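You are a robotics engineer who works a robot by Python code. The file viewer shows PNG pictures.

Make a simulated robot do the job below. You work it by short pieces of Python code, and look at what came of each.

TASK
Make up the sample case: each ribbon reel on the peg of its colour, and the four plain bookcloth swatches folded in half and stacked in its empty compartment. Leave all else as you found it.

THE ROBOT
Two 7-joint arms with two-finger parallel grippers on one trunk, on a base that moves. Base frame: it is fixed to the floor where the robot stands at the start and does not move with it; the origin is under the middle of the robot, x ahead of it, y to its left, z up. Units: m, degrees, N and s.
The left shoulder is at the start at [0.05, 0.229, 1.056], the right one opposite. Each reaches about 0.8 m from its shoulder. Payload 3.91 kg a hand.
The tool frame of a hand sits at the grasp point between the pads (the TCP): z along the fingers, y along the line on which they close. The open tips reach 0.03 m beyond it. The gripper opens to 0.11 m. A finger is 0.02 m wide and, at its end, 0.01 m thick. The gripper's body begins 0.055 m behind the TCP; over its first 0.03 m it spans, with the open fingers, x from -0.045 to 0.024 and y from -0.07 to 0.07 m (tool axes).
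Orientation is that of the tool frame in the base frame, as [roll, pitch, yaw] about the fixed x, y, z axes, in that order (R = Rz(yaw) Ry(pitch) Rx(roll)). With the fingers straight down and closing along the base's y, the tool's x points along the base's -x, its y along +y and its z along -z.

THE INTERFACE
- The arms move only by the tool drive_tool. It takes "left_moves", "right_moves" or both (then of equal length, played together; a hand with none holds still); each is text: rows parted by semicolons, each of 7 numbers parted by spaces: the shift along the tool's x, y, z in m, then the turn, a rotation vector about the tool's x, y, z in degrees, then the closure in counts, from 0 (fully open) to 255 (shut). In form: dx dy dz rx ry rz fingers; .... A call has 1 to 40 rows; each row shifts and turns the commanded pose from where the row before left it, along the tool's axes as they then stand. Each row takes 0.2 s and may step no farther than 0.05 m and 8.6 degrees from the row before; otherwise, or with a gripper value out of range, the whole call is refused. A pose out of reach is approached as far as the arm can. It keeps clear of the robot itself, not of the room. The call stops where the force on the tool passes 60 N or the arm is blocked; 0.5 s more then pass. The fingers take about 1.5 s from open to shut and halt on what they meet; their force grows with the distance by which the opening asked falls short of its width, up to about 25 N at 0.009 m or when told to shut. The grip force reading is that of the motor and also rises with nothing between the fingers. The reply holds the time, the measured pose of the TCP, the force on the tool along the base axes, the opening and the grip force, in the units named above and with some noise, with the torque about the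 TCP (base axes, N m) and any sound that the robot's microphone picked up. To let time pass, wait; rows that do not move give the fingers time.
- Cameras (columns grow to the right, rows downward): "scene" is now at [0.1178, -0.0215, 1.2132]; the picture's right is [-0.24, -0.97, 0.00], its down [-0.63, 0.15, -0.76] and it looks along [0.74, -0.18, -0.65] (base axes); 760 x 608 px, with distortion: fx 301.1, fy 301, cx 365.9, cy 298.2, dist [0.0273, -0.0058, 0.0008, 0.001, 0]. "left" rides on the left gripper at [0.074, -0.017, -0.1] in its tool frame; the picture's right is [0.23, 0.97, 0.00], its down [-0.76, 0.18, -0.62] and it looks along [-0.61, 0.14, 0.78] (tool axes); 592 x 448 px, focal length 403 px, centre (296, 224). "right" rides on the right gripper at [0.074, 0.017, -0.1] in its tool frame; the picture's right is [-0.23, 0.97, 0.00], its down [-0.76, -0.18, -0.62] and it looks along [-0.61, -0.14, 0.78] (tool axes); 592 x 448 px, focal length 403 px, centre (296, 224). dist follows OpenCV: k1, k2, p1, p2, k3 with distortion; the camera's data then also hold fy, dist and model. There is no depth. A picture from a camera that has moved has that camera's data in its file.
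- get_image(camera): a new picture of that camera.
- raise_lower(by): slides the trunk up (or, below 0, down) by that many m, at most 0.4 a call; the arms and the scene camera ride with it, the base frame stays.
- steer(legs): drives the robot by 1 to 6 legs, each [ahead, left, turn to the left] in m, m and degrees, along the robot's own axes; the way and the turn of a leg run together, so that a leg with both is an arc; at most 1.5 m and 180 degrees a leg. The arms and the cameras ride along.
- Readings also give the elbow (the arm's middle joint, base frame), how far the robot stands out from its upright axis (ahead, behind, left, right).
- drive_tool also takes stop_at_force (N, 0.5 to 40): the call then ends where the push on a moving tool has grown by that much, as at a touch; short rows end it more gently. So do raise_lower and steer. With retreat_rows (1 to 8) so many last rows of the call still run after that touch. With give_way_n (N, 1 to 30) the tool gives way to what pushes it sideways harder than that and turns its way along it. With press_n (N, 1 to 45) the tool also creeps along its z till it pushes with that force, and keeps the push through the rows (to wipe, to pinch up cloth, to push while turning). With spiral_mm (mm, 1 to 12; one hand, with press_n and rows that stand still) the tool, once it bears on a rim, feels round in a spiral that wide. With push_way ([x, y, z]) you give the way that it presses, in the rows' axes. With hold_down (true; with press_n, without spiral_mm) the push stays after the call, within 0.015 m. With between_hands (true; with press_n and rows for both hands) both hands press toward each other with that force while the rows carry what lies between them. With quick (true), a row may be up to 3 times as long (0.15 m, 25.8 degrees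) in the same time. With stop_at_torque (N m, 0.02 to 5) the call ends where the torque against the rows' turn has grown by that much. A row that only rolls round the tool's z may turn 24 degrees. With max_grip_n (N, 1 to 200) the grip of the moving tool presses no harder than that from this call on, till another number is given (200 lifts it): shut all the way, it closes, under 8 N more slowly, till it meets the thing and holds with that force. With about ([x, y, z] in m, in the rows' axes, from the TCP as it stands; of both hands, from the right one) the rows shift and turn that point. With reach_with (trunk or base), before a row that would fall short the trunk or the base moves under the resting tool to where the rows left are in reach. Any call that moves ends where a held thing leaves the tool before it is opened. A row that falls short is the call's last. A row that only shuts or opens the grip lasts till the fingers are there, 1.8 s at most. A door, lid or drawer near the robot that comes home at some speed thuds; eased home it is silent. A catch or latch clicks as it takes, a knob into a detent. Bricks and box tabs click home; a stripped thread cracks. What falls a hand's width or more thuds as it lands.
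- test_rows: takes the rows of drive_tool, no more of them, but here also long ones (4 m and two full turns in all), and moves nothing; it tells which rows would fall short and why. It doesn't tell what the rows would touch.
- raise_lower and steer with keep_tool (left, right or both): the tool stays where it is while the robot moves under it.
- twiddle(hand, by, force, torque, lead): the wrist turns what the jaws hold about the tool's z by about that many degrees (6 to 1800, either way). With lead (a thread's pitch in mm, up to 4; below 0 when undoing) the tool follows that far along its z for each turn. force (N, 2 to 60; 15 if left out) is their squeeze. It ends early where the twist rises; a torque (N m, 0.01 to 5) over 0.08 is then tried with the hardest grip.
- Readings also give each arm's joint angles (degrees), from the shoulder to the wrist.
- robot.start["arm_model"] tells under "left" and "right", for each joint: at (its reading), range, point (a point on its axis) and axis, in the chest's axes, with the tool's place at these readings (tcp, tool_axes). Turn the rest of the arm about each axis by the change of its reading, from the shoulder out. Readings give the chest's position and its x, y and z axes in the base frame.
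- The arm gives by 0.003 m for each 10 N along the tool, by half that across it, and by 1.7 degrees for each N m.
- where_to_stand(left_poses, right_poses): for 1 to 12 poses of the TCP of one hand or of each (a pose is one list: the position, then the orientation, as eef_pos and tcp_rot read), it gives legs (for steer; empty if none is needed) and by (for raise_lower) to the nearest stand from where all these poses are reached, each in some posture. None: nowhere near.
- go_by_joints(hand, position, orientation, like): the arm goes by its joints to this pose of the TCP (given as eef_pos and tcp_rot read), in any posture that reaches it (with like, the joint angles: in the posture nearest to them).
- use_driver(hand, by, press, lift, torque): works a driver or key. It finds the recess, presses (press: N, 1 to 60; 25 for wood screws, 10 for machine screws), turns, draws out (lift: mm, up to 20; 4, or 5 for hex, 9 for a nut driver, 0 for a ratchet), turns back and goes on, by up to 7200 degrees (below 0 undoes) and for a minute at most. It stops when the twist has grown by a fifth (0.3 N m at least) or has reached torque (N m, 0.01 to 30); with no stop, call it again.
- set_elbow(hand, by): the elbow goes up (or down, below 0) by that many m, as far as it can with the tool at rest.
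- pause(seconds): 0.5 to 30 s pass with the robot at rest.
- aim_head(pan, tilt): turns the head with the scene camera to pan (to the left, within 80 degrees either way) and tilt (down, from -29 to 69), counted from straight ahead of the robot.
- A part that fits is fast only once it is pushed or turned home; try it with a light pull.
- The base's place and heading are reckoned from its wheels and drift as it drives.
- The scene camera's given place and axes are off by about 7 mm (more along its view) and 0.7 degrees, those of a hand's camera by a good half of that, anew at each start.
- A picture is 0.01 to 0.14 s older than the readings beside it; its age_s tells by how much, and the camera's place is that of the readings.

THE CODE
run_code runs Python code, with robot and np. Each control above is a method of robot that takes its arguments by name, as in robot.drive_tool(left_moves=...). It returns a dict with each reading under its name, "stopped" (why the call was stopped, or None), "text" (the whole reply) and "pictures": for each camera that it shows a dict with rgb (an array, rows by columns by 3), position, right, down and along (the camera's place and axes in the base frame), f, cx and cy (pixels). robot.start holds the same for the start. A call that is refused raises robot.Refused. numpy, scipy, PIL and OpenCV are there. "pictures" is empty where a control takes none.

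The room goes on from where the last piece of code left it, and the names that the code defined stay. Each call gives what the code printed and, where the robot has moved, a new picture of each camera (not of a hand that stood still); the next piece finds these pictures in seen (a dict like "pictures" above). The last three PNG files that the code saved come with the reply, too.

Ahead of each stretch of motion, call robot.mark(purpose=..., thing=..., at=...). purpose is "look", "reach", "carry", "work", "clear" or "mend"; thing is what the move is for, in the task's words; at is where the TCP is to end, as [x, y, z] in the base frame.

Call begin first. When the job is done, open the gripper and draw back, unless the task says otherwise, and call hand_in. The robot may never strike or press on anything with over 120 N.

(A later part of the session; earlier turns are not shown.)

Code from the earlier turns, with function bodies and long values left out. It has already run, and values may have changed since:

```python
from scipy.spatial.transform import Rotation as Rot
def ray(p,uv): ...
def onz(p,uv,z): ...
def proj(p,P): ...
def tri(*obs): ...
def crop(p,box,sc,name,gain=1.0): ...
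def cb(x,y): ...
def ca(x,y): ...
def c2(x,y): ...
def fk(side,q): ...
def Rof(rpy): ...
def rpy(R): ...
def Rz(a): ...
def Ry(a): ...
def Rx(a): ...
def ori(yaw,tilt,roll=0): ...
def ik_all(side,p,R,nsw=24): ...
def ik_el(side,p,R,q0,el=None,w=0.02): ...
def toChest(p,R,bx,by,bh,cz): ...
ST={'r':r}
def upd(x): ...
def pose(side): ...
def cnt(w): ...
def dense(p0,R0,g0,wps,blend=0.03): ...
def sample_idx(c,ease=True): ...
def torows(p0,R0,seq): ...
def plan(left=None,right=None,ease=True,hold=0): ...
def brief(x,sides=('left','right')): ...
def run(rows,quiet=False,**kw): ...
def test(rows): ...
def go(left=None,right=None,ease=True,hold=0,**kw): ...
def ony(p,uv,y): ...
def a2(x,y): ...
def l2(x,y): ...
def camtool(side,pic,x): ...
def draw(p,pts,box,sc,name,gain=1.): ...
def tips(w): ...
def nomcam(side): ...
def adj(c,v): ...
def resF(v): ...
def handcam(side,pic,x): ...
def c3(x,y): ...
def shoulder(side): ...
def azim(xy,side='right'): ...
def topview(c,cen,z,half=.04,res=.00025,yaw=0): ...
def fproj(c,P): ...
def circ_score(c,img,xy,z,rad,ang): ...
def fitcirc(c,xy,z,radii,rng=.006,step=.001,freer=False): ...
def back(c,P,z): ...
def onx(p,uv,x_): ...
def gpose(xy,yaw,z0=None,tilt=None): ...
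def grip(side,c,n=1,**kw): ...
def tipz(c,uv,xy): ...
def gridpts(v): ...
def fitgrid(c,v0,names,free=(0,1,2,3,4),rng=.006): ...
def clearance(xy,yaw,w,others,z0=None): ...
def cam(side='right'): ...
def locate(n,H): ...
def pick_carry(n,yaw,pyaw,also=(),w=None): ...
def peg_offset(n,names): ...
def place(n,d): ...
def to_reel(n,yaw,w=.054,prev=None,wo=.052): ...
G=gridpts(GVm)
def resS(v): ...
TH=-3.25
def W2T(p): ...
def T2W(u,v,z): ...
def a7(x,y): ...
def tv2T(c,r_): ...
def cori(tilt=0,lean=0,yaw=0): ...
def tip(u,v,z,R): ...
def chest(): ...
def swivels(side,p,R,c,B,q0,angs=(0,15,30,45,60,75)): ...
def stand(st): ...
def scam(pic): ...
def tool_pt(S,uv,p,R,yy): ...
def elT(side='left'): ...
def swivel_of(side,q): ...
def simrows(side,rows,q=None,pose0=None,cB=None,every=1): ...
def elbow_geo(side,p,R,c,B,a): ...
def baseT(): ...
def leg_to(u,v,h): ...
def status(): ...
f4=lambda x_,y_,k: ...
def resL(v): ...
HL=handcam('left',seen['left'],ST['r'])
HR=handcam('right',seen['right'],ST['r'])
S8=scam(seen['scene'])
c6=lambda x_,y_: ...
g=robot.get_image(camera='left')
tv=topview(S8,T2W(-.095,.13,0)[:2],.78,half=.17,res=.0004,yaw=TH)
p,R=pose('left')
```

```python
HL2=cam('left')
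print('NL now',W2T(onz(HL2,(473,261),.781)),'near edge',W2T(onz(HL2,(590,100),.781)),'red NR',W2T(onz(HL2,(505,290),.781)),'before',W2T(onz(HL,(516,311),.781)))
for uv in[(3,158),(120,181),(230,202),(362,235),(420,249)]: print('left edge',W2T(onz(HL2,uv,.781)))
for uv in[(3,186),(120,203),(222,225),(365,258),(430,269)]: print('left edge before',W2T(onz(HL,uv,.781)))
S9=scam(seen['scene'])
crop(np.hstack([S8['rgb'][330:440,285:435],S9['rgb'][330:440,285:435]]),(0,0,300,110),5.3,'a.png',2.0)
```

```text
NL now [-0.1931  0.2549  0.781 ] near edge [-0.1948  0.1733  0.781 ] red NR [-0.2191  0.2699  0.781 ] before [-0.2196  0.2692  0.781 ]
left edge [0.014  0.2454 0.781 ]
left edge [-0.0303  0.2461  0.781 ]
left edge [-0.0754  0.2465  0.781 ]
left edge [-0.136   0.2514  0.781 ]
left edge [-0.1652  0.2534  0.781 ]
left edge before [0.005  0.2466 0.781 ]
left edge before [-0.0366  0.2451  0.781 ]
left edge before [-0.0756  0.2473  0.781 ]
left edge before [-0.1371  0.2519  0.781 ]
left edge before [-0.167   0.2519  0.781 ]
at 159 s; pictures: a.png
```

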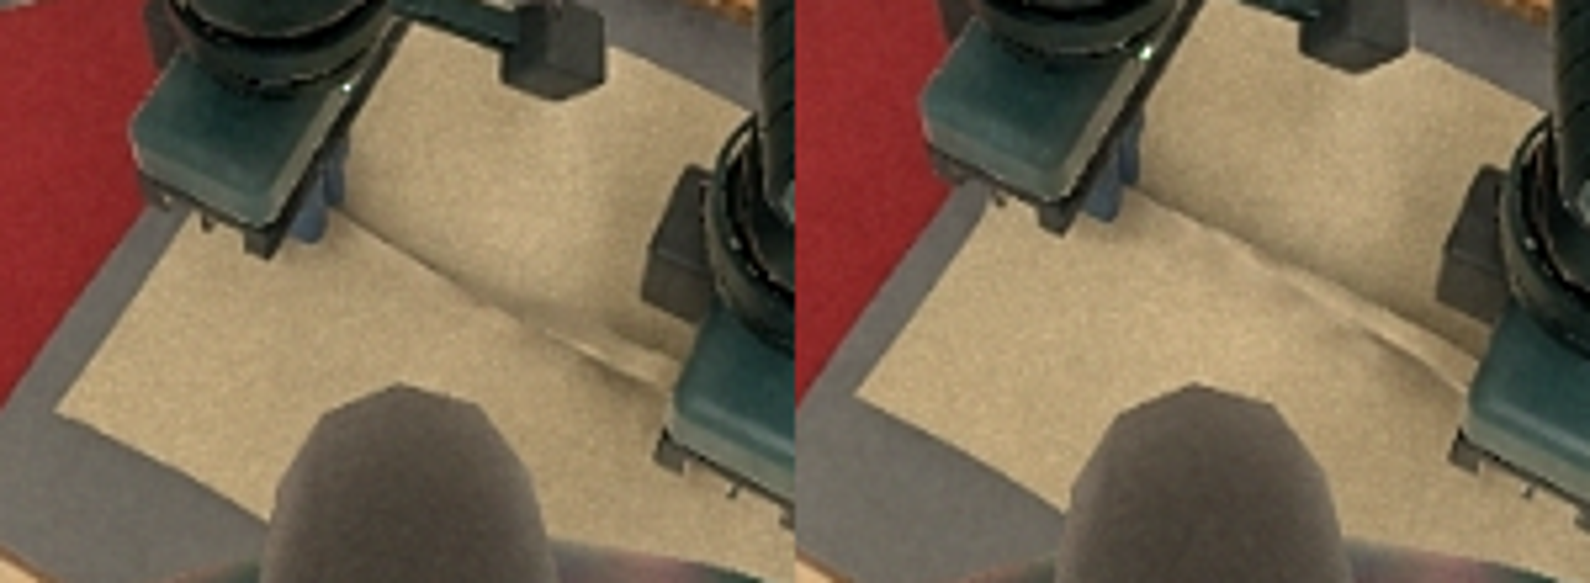

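```python
def both(pts,dv=.169,skew=0.0):
    "pts: (u,v,z,tilt[,opts]) of the middle between the two fingertips"
    Lw,Rw=[],[]
    for q in pts:
        u,v,z,t=q[:4];o=dict(q[4]) if len(q)>4 else {};R=cori(t)
        Lw.append(dict(p=tip(u+skew/2,v+dv/2,z,R),R=R,**o));Rw.append(dict(p=tip(u-skew/2,v-dv/2,z,R),R=R,**o))
    return dict(left=Lw,right=Rw)
def elbow_scan(rows,angs=(55,70,80)):
    c,B=chest();out={}
    for side in rows:
        p,R=pose(side);E=[]
        for rw in rows[side]:
            v=np.array(rw.split(),float);p=p+R@v[:3];R=R@Rot.from_rotvec(np.radians(v[3:6])).as_matrix()
            E.append([elbow_geo(side,p,R,c,B,a)[1][1] for a in angs]+[elbow_geo(side,p,R,c,B,0)[0]])
        E=np.array(E);print(side,'D',E[:,-1].min().round(3),E[:,-1].max().round(3),('elbow v max',E[:,:-1].max(0).round(3)) if side=='left' else '')
w=both([(-.09,.129,.86,3,dict(v=.02)),(-.04,.129,.94,18,dict(v=.025))],skew=.005)
rows=plan(**w);test(rows);elbow_scan(rows)
robot.mark(purpose="work",thing="cream bookcloth swatch",at=[float(a) for a in w['right'][-1]['p']])
x=run(rows,quiet=True);print(x['stopped']);status()
crop(seen['scene'],(270,230,530,450),5,'a.png',1.9)
```

```text
10 rows: every row is in reach
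left D 0.382 0.421 ('elbow v max', array([0.414, 0.443, 0.453]))
right D 0.266 0.321 
None
base [-0.415  0.001 29.35 ] cz 1.176
   left tip [-0.0368  0.2135  0.9399] elbow [-0.288  0.437  1.067] sw 66 F [1.2, 0.3, 1.7] w 0.0023 gf 3.2
   right tip [-0.0424  0.0441  0.9367] elbow [ 0.047 -0.211  1.138] sw 86 F [0.5, -0.8, -0.8] w 0.0085 gf 24.2
at 162 s; pictures: scene, right, left, a.png
```

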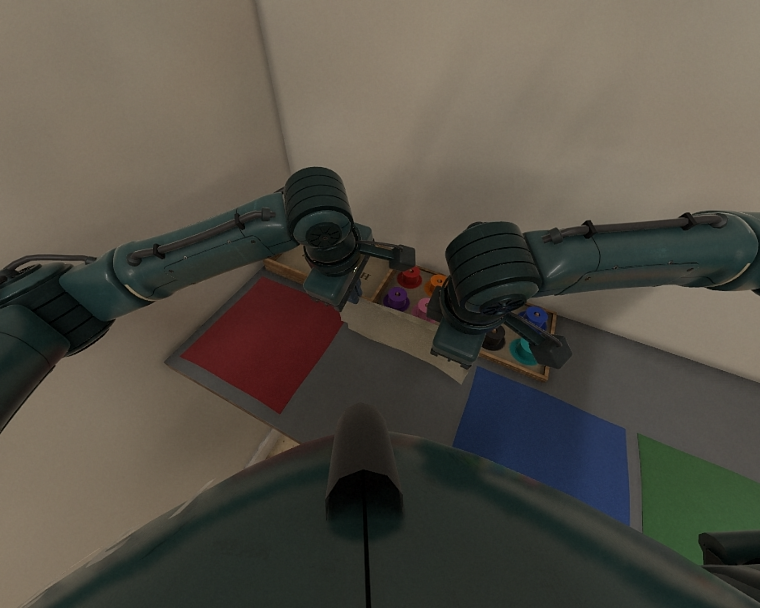

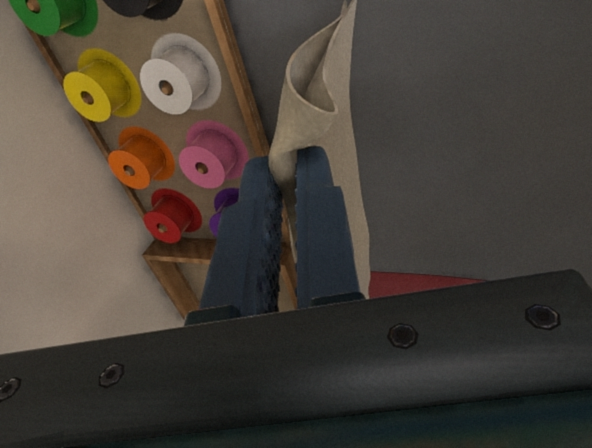

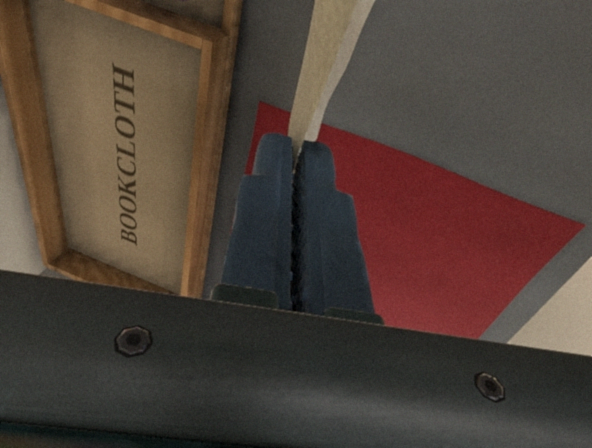

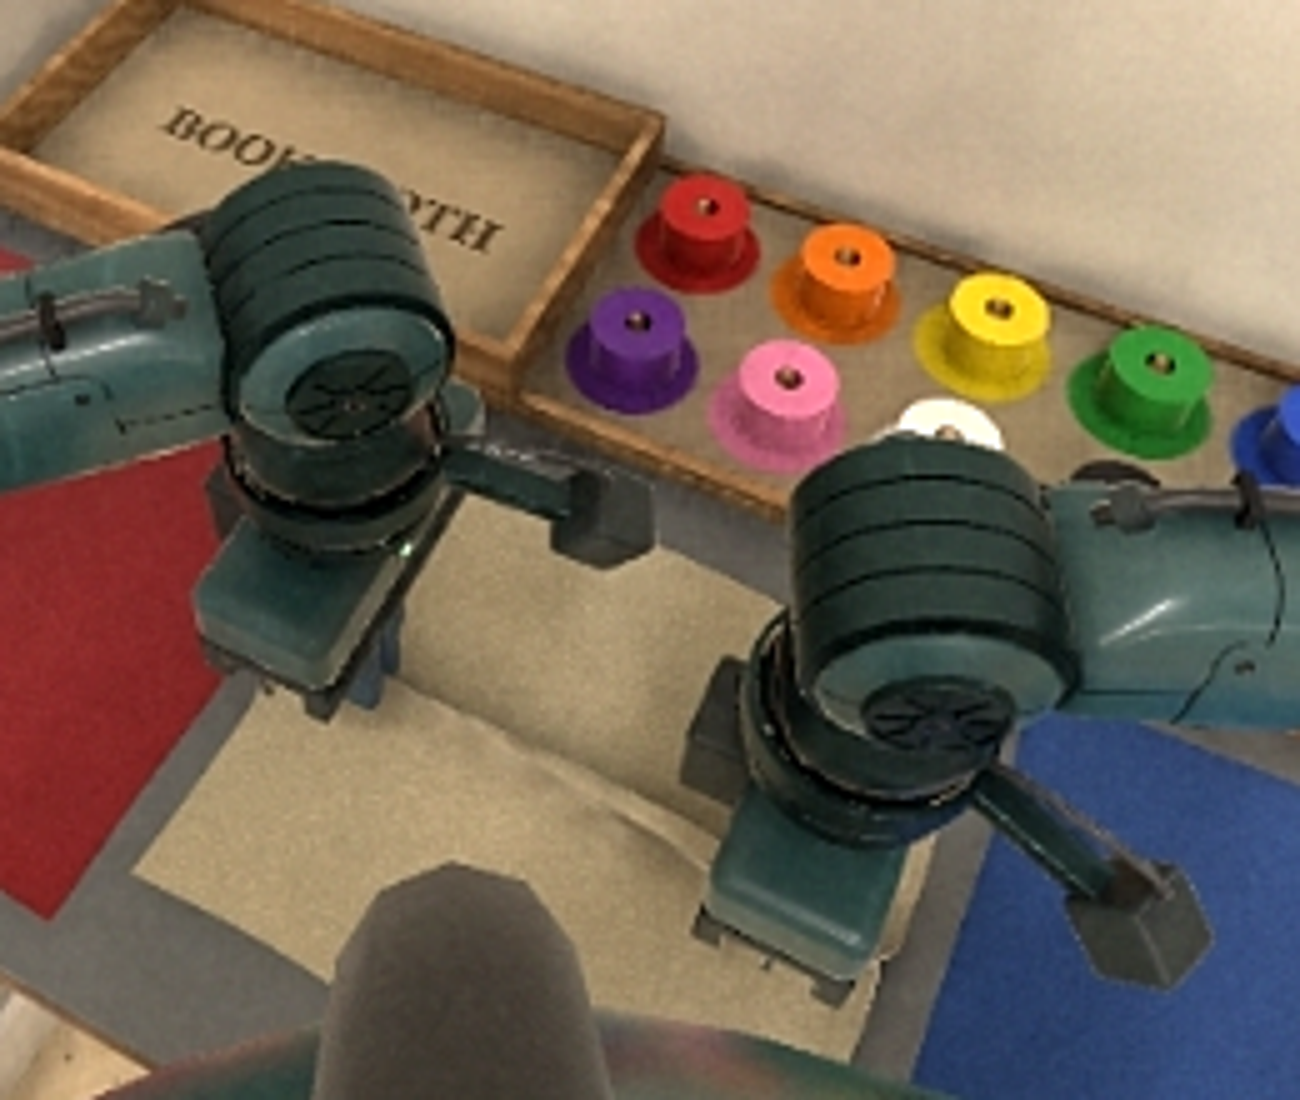

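```python
HL=handcam('left',seen['left'],ST['r']);HR=handcam('right',seen['right'],ST['r']);S10=scam(seen['scene'])
crop(S10,(300,250,520,410),6,'a.png',2.0)
crop(HL,(0,0,300,310),3.6,'b.png',1.8)
crop(HR,(130,0,430,310),3.6,'c.png',1.8)
```

```text
at 162 s; pictures: a.png, b.png, c.png
```

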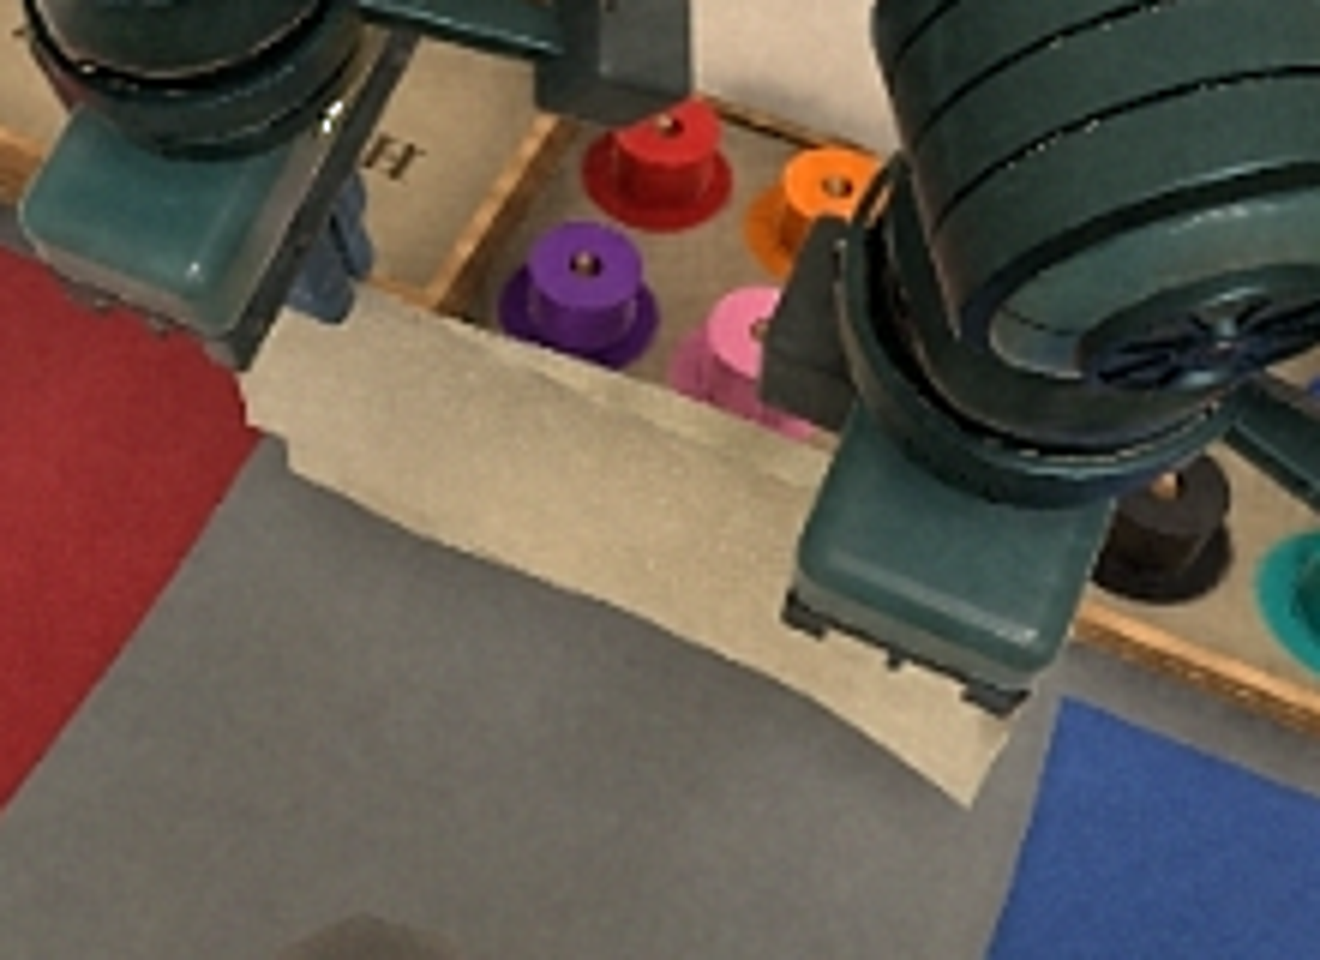

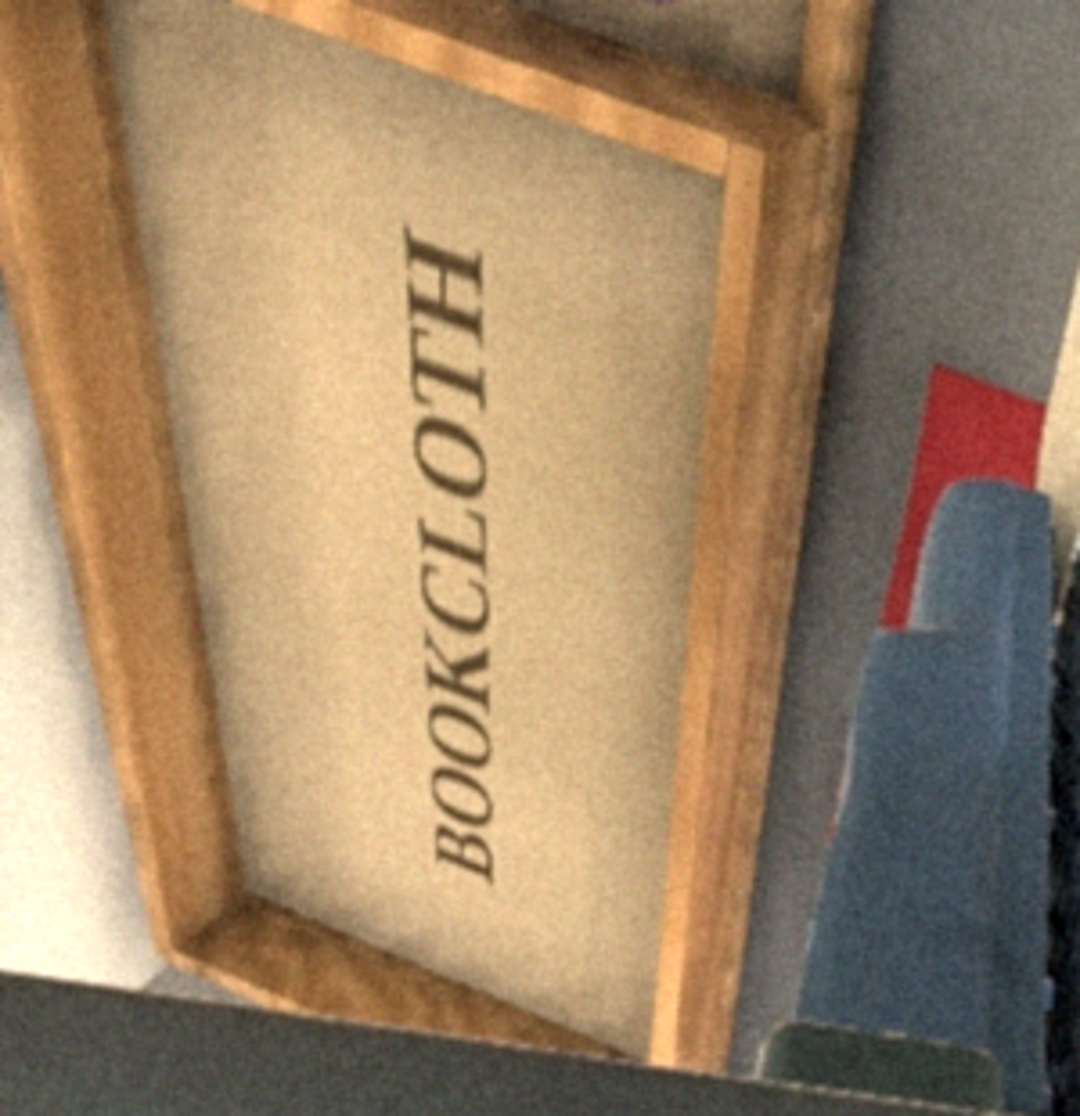

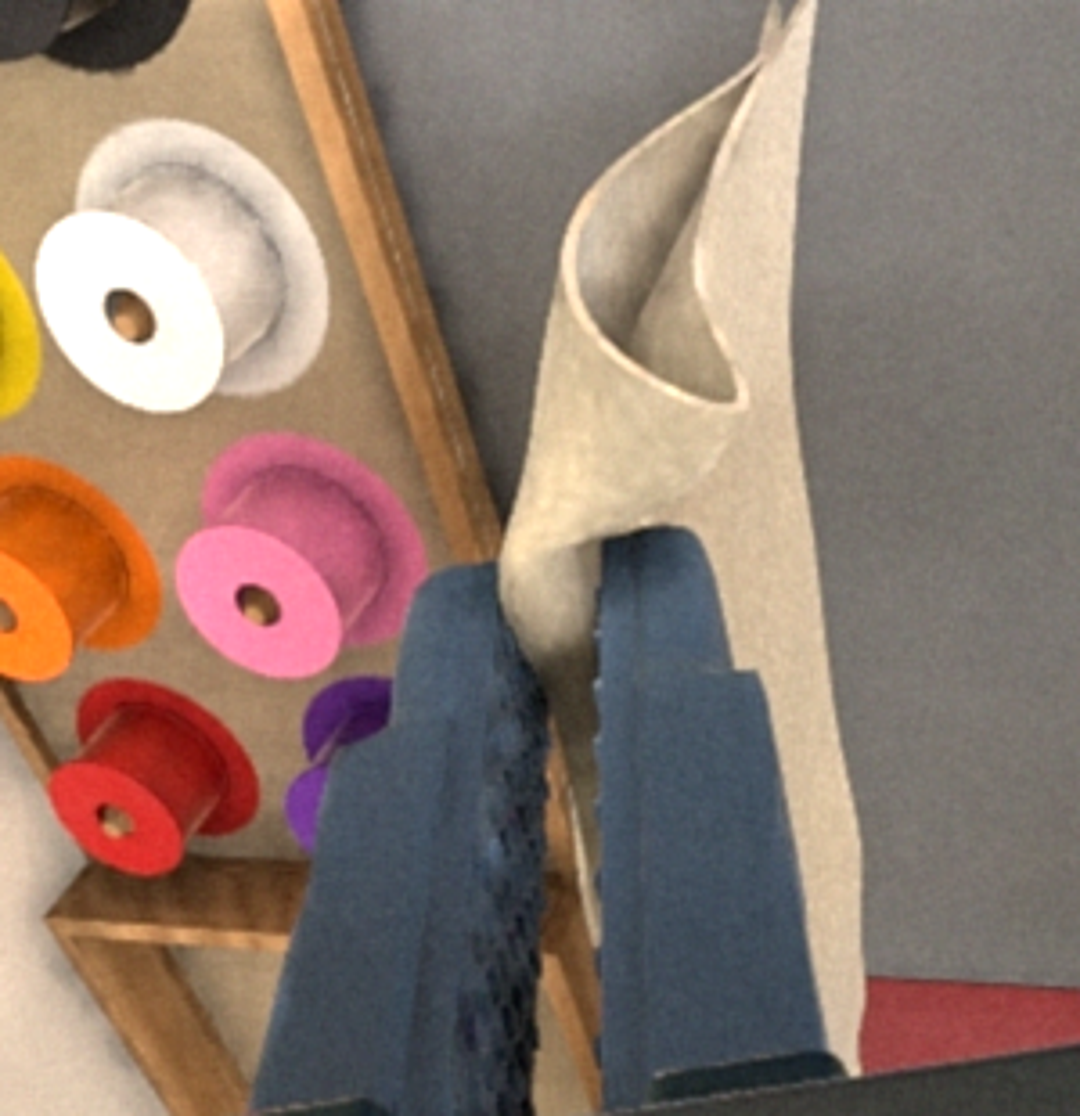

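```python
def onu(c,uv,u):
    o_,d_=ray(c,uv);o_=W2T(o_);d_=Rz(TH).T@d_;return o_+d_*(u-o_[0])/d_[0]
b36=lambda x_,y_,x0=0:(x0+x_/3.6-.36,y_/3.6-.36)
print('L: iNR',W2T(onz(HL,b36(722,178),.8145)),'iFL',W2T(onz(HL,b36(185,950),.8145)),'floor FL',W2T(onz(HL,b36(245,895),.786)),'near wall inner',W2T(onz(HL,b36(652,1050),.8145)),'floor far',W2T(onz(HL,b36(105,0),.786)))
print('L: red FR',W2T(onz(HL,b36(935,364),.779)),'red NR',W2T(onz(HL,(586,225),.779)))
print('R: oFR',W2T(onz(HR,b36(48,916,130),.8145)),'iFR',W2T(onz(HR,b36(92,938,130),.8145)))
a6=lambda x_,y_:(300+x_/6-.42,250+y_/6-.42)
for nm,uv in dict(BLnear=(247,425),BLfar=(290,470),Bmid=(600,600),BR=(970,807),top=(600,368)).items(): print(nm,onu(S10,a6(*uv),-.038),onu(S10,a6(*uv),-.045))
X,e=tri((S10,a6(970,807)),(HR,b36(812,-10,130)));print(W2T(X),e)
print('scene check purple',W2T(onz(S10,a6(585,264),.816)),W2T(np.r_[G['purple'],0]))
```

```text
L: iNR [0.0645 0.2295 0.8145] iFL [0.2221 0.5091 0.8145] floor FL [0.2254 0.5104 0.786 ] near wall inner [0.0645 0.466  0.8145] floor far [0.2243 0.2466 0.786 ]
L: red FR [0.0307 0.2642 0.779 ] red NR [-0.2199  0.2698  0.779 ]
R: oFR [0.2212 0.2229 0.8145] iFR [0.2089 0.2314 0.8145]
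BLnear [-0.038   0.2512  0.8465] [-0.045   0.2462  0.8584]
BLfar [-0.038   0.2363  0.8308] [-0.045   0.2318  0.8431]
Bmid [-0.038   0.128   0.8321] [-0.045   0.1262  0.8443]
BR [-0.038   0.0074  0.8056] [-0.045   0.0087  0.8184]
top [-0.038   0.138   0.9431] [-0.045   0.1359  0.9525]
[-0.0507  0.0093  0.8282] [0.0005, 0.0005]
scene check purple [0.0982 0.1892 0.816 ] [0.0993 0.19   0.    ]
at 162 s; pictures: none, as the robot has not moved
```

```python
VCc=.3735
w=both([(.11,.17,.958,34,dict(v=.032,b=.06)),(.175,.30,.955,44,dict(v=.032,b=.04)),(.195,VCc,.945,45,dict(v=.028))],skew=.006)
rows=plan(**w,hold=2);test(rows);elbow_scan(rows)
robot.mark(purpose="carry",thing="cream bookcloth swatch",at=[float(a) for a in tip(.097,VCc-.0845,.797,cori(20))])
t_=robot.test_rows(**{k+'_moves':'; '.join(v) for k,v in rows.items()})
if 'every row is in reach' in t_['text']:
    x=run(rows,quiet=True);print(x['stopped']);status()
```

```text
16 rows: every row is in reach
left D 0.387 0.582 ('elbow v max', array([0.416, 0.442, 0.453]))
right D 0.271 0.555 
None
base [-0.415  0.001 29.35 ] cz 1.1764
   left tip [0.1982 0.4578 0.945 ] elbow [-0.254  0.412  1.091] sw 59 F [1.2, -2.8, 1.4] w 0.0023 gf 3.3
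   right tip [0.1928 0.2895 0.9458] elbow [ 0.001 -0.008  1.143] sw 92 F [1.5, 1.3, -0.8] w 0.0085 gf 24.4
at 168 s; pictures: scene, right, left
```

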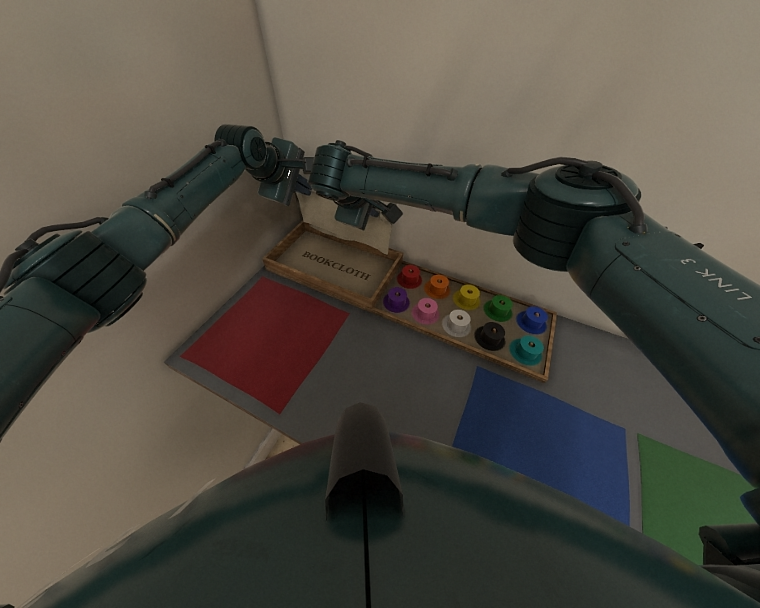

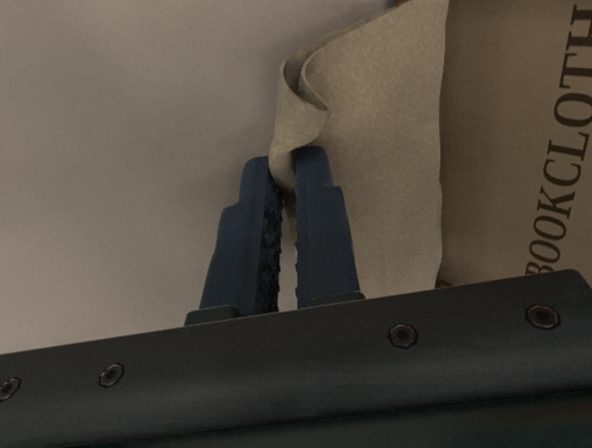

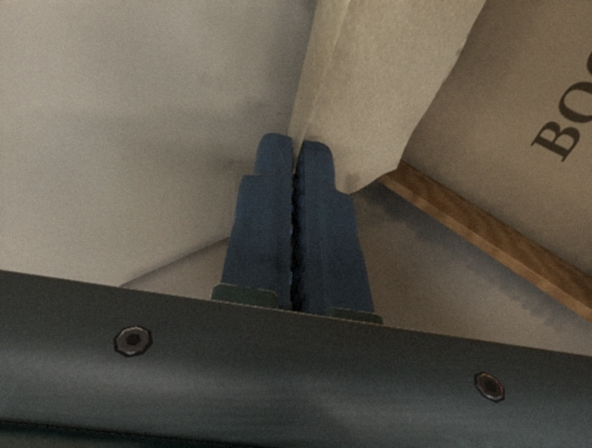

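```python
def views():
    return handcam('left',robot.get_image(camera='left')['pictures']['left'],ST['r']),handcam('right',robot.get_image(camera='right')['pictures']['right'],ST['r']),scam(robot.get_image(camera='scene')['pictures']['scene'])
HL,HR,S11=views()
crop(S11,(255,170,415,320),7,'a.png',2.2)
crop(HL,(280,0,592,330),3.3,'b.png',2.0)
crop(HR,(280,0,592,330),3.3,'c.png',2.0)
```

```text
at 168 s; pictures: a.png, b.png, c.png
```

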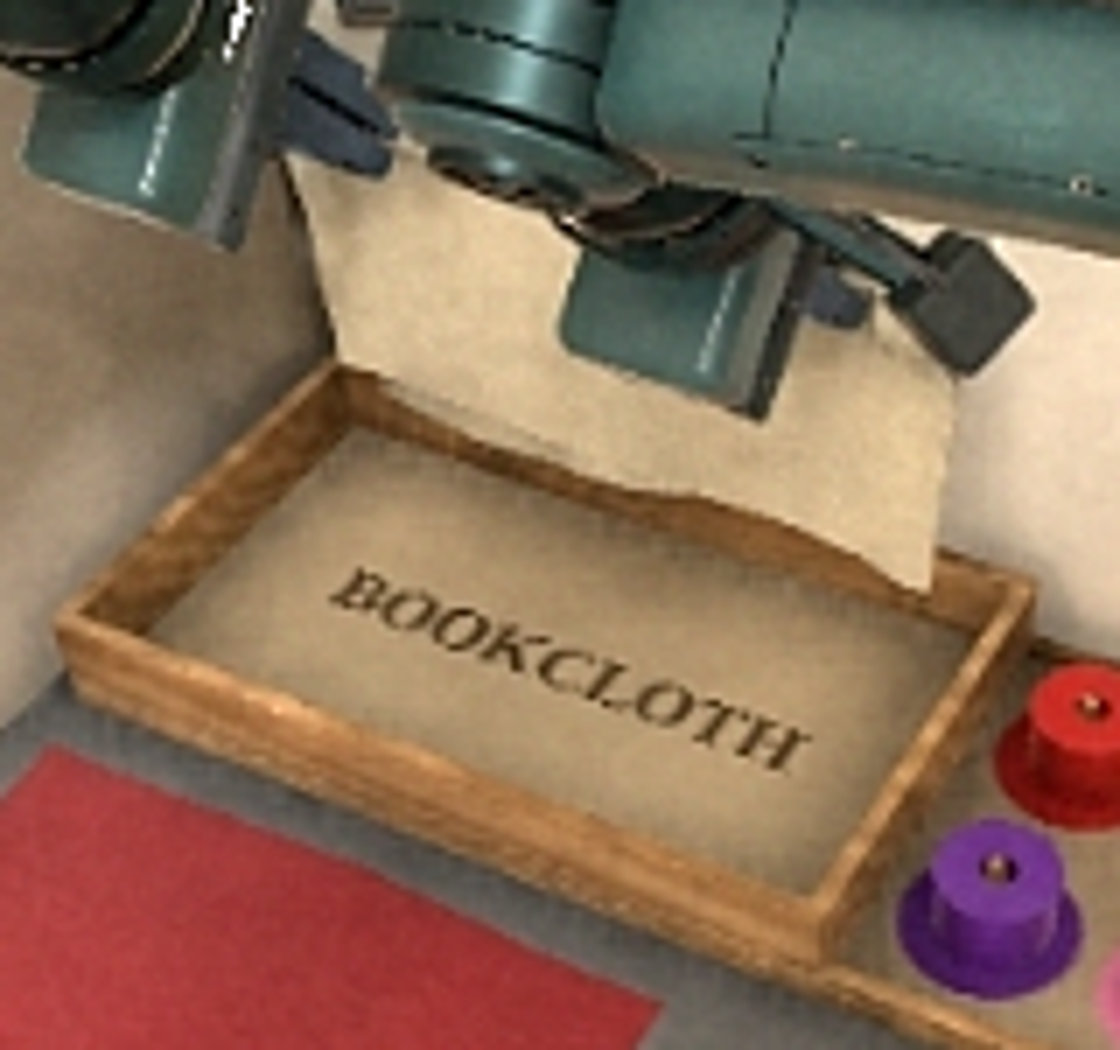

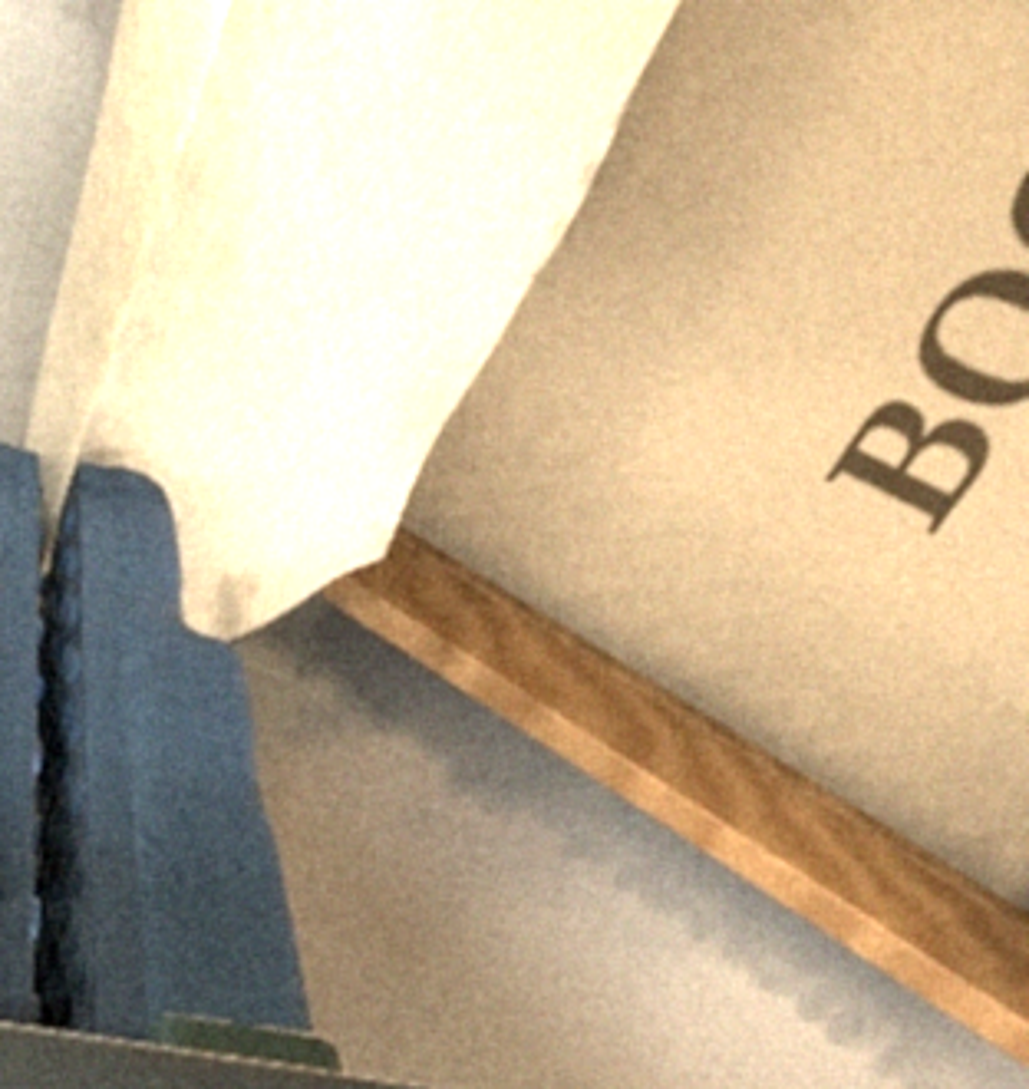

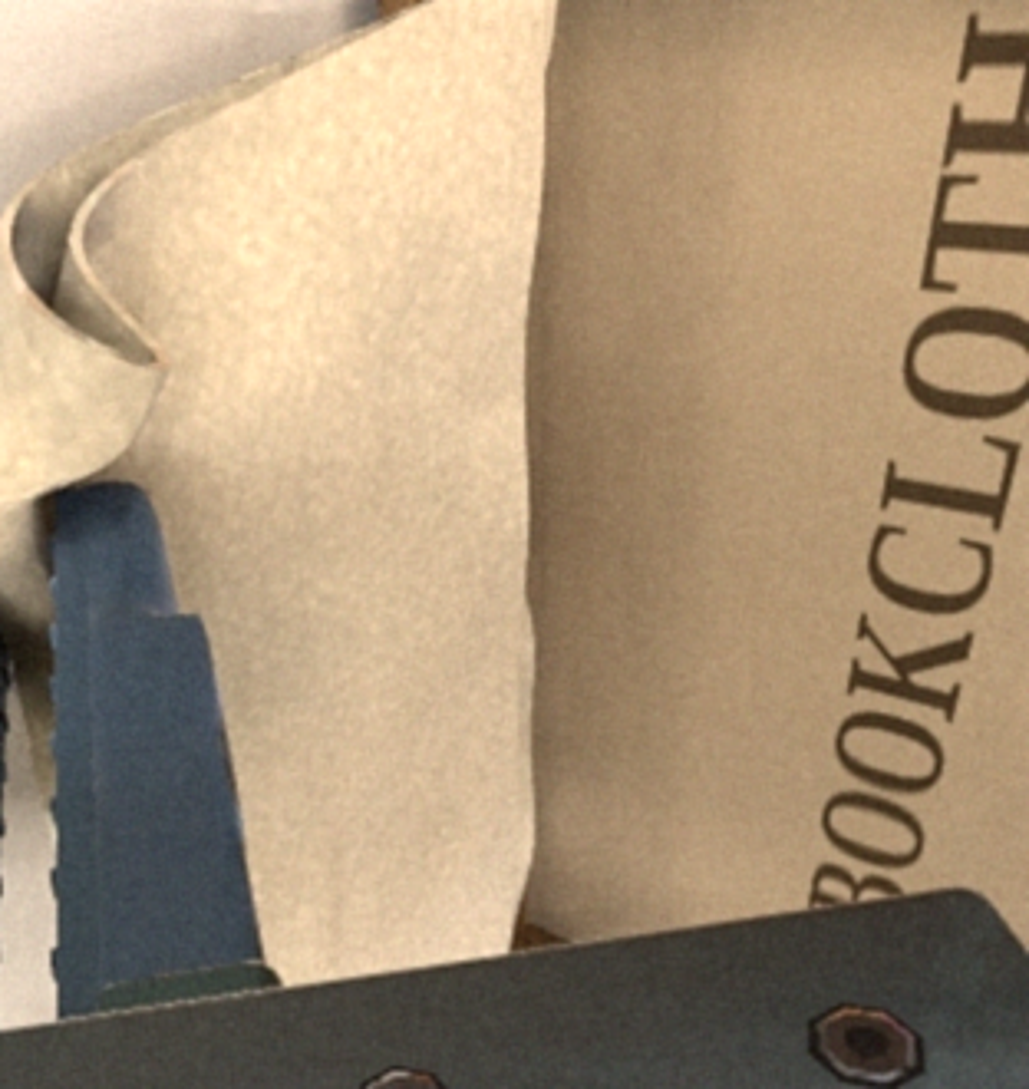

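```python
a7b=lambda x_,y_:(255+x_/7-.43,170+y_/7-.43);b33=lambda x_,y_:(280+x_/3.3-.35,y_/3.3-.35)
X,e=tri((S11,a7b(338,357)),(HL,b33(386,557)));print('BL',W2T(X),e)
for z in(.83,.84):
    print(z,'L hem',[W2T(onz(HL,b33(*q),z))[:2] for q in((386,557),(440,430),(600,170),(680,0))])
    print(z,'R hem',[W2T(onz(HR,b33(*q),z))[:2] for q in((510,950),(535,800),(525,350),(556,0))])
    print(z,'S hem',[W2T(onz(S11,a7b(*q),z))[:2] for q in((338,357),(500,452),(690,495),(800,530),(930,595))])
print('L wall left inner top',W2T(onz(HL,b33(370,590),.8145)),W2T(onz(HL,b33(1020,1012),.8145)),'floor',W2T(onz(HL,b33(402,525),.786)),W2T(onz(HL,b33(1020,908),.786)))
print('R far wall',W2T(onz(HR,b33(378,10),.8145)))
print('S corners',[W2T(onz(S11,a7b(*q),.8145))[:2] for q in((345,370),(1012,588),(815,915),(80,617))])
print('text B foot',W2T(onz(HL,b33(935,532),.786)),W2T(onz(S11,a7b(330,603),.786)),'H',W2T(onz(HR,b33(972,15),.786)),W2T(onz(S11,a7b(812,738),.786)))
```

```text
BL [0.2018 0.497  0.8404] [0.0051, 0.0051]
0.83 L hem [array([0.2083, 0.4975]), array([0.2086, 0.4718]), array([0.202 , 0.4256]), array([0.2017, 0.4025])]
0.83 R hem [array([0.2024, 0.4724]), array([0.1957, 0.4193]), array([0.1974, 0.3161]), array([0.1923, 0.2626])]
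0.83 S hem [array([0.2117, 0.512 ]), array([0.1904, 0.4265]), array([0.2001, 0.3529]), array([0.2006, 0.3091]), array([0.1901, 0.2543])]
0.84 L hem [array([0.2042, 0.4924]), array([0.2045, 0.4679]), array([0.1982, 0.4238]), array([0.198 , 0.4018])]
0.84 R hem [array([0.1964, 0.4589]), array([0.19  , 0.4086]), array([0.1916, 0.3107]), array([0.1868, 0.2599])]
0.84 S hem [array([0.2008, 0.5027]), array([0.18  , 0.4189]), array([0.1895, 0.3468]), array([0.19 , 0.304]), array([0.1798, 0.2502])]
L wall left inner top [0.2149 0.5135 0.8145] [0.0859 0.5149 0.8145] floor [0.2258 0.5116 0.786 ] [0.0926 0.5136 0.786 ]
R far wall [0.2329 0.2671 0.8145]
S corners [array([0.2226, 0.5193]), array([0.2225, 0.2362]), array([0.0568, 0.2326]), array([0.0627, 0.5215])]
text B foot [0.1388 0.4637 0.786 ] [0.1319 0.4699 0.786 ] H [0.1522 0.2787 0.786 ] [0.1496 0.2789 0.786 ]
at 168 s; pictures: none, as the robot has not moved
```

```python
def drape(zf,vc,dv=.169,skew=.006,du=0.):
    return both([(.198+du,vc,zf+.120,42,dict(v=.015,b=.012)),(.184+du,vc,zf+.102,38,dict(v=.013,b=.012)),(.140+du,vc,zf+.060,30,dict(v=.013,b=.015)),(.105+du,vc,zf+.022,22,dict(v=.012,b=.008)),(.101+du,vc,zf+.011,20,dict(v=.007))],dv=dv,skew=skew)
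w=drape(.787,VCc);rows=plan(**w);t_=test(rows);elbow_scan(rows)
if 'every row is in reach' in t_['text']:
    x=run(rows,quiet=True);print(x['stopped']);status()
    HL,HR,S12=views();crop(S12,(255,190,415,330),7,'a.png',2.2)
```

```text
16 rows: every row is in reach
left D 0.585 0.597 ('elbow v max', array([0.407, 0.418, 0.423]))
right D 0.555 0.569 
None
base [-0.415  0.001 29.35 ] cz 1.1774
   left tip [0.1056 0.4571 0.7981] elbow [-0.261  0.403  1.058] sw 65 F [2.3, -1.6, 3.2] w 0.0023 gf 4.0
   right tip [0.0974 0.2885 0.7978] elbow [-0.025  0.     1.072] sw 81 F [1.3, 1.1, -0.7] w 0.0085 gf 24.7
at 171 s; pictures: scene, right, left, a.png
```

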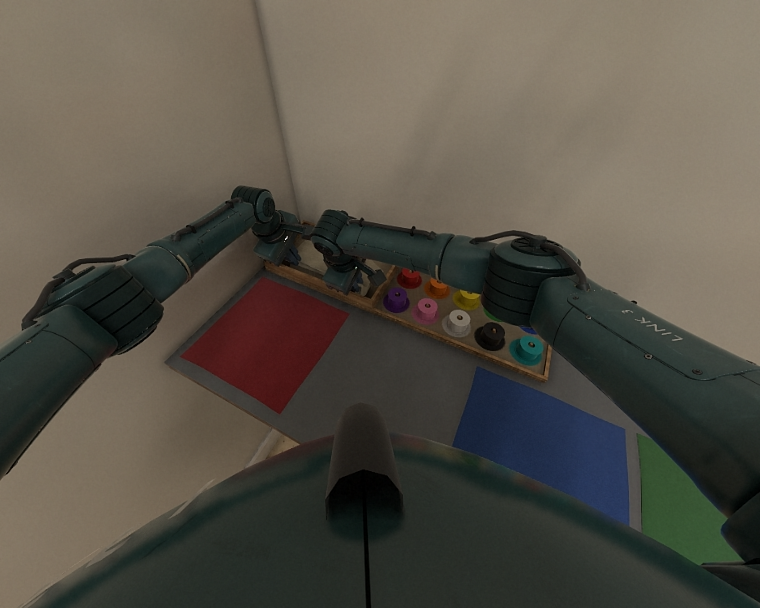

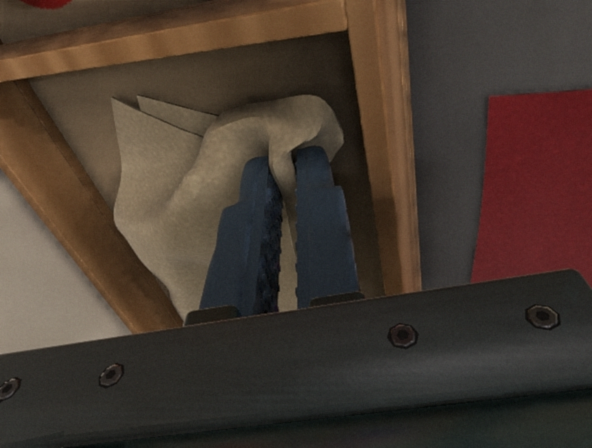

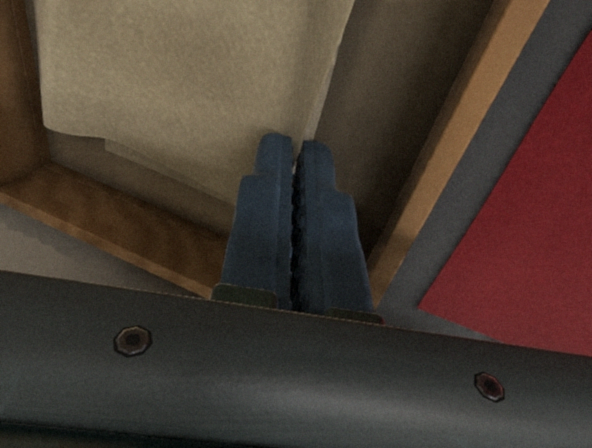

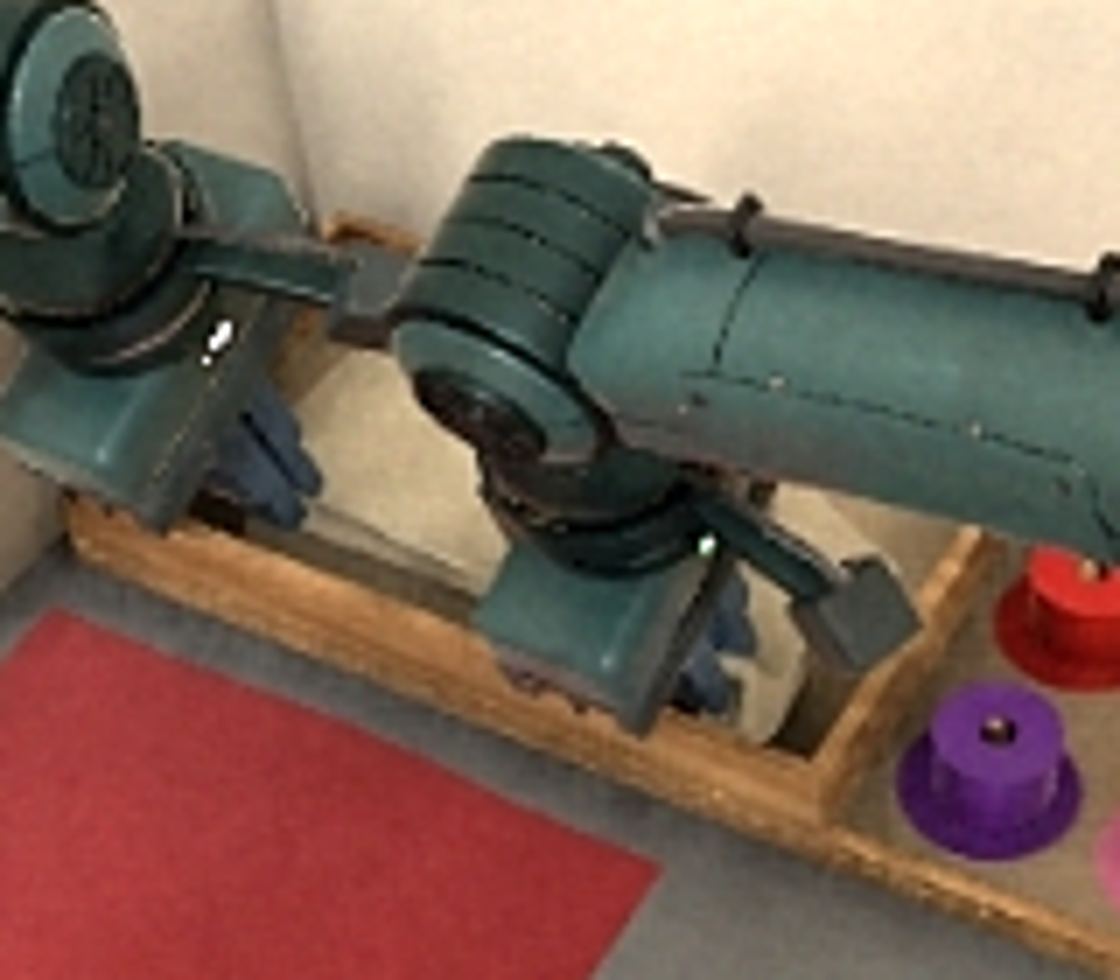

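```python
crop(HR,(60,40,400,340),3.6,'a.png',2.0);crop(HL,(0,0,420,300),3,'b.png',2.0)
print('L',[W2T(onz(HL,q,.789))[:2] for q in((44,125),(105,147),(36,5),(232,203),(355,0),(320,130))],'walls',W2T(onz(HL,(50,160),.786)),W2T(onz(HL,(367,262),.8145)))
print('R',[W2T(onz(HR,q,.789))[:2] for q in((111,97),(137,95),(113,215),(183,322),(343,140),(320,97))],'walls',W2T(onz(HR,(27,78),.786)),W2T(onz(HR,(347,30),.8145)))
```

```text
L [array([0.2252, 0.491 ]), array([0.1922, 0.4893]), array([0.2192, 0.4389]), array([0.1286, 0.4911]), array([0.1014, 0.4048]), array([0.1007, 0.4459])] walls [0.2286 0.5125 0.786 ] [0.0687 0.472  0.8145]
R [array([0.1746, 0.2554]), array([0.1604, 0.2557]), array([0.2183, 0.3215]), array([0.2166, 0.4187]), array([0.0768, 0.2796]), array([0.0823, 0.2629])] walls [0.2218 0.2439 0.786 ] [0.0622 0.2365 0.8145]
at 171 s; pictures: a.png, b.png
```

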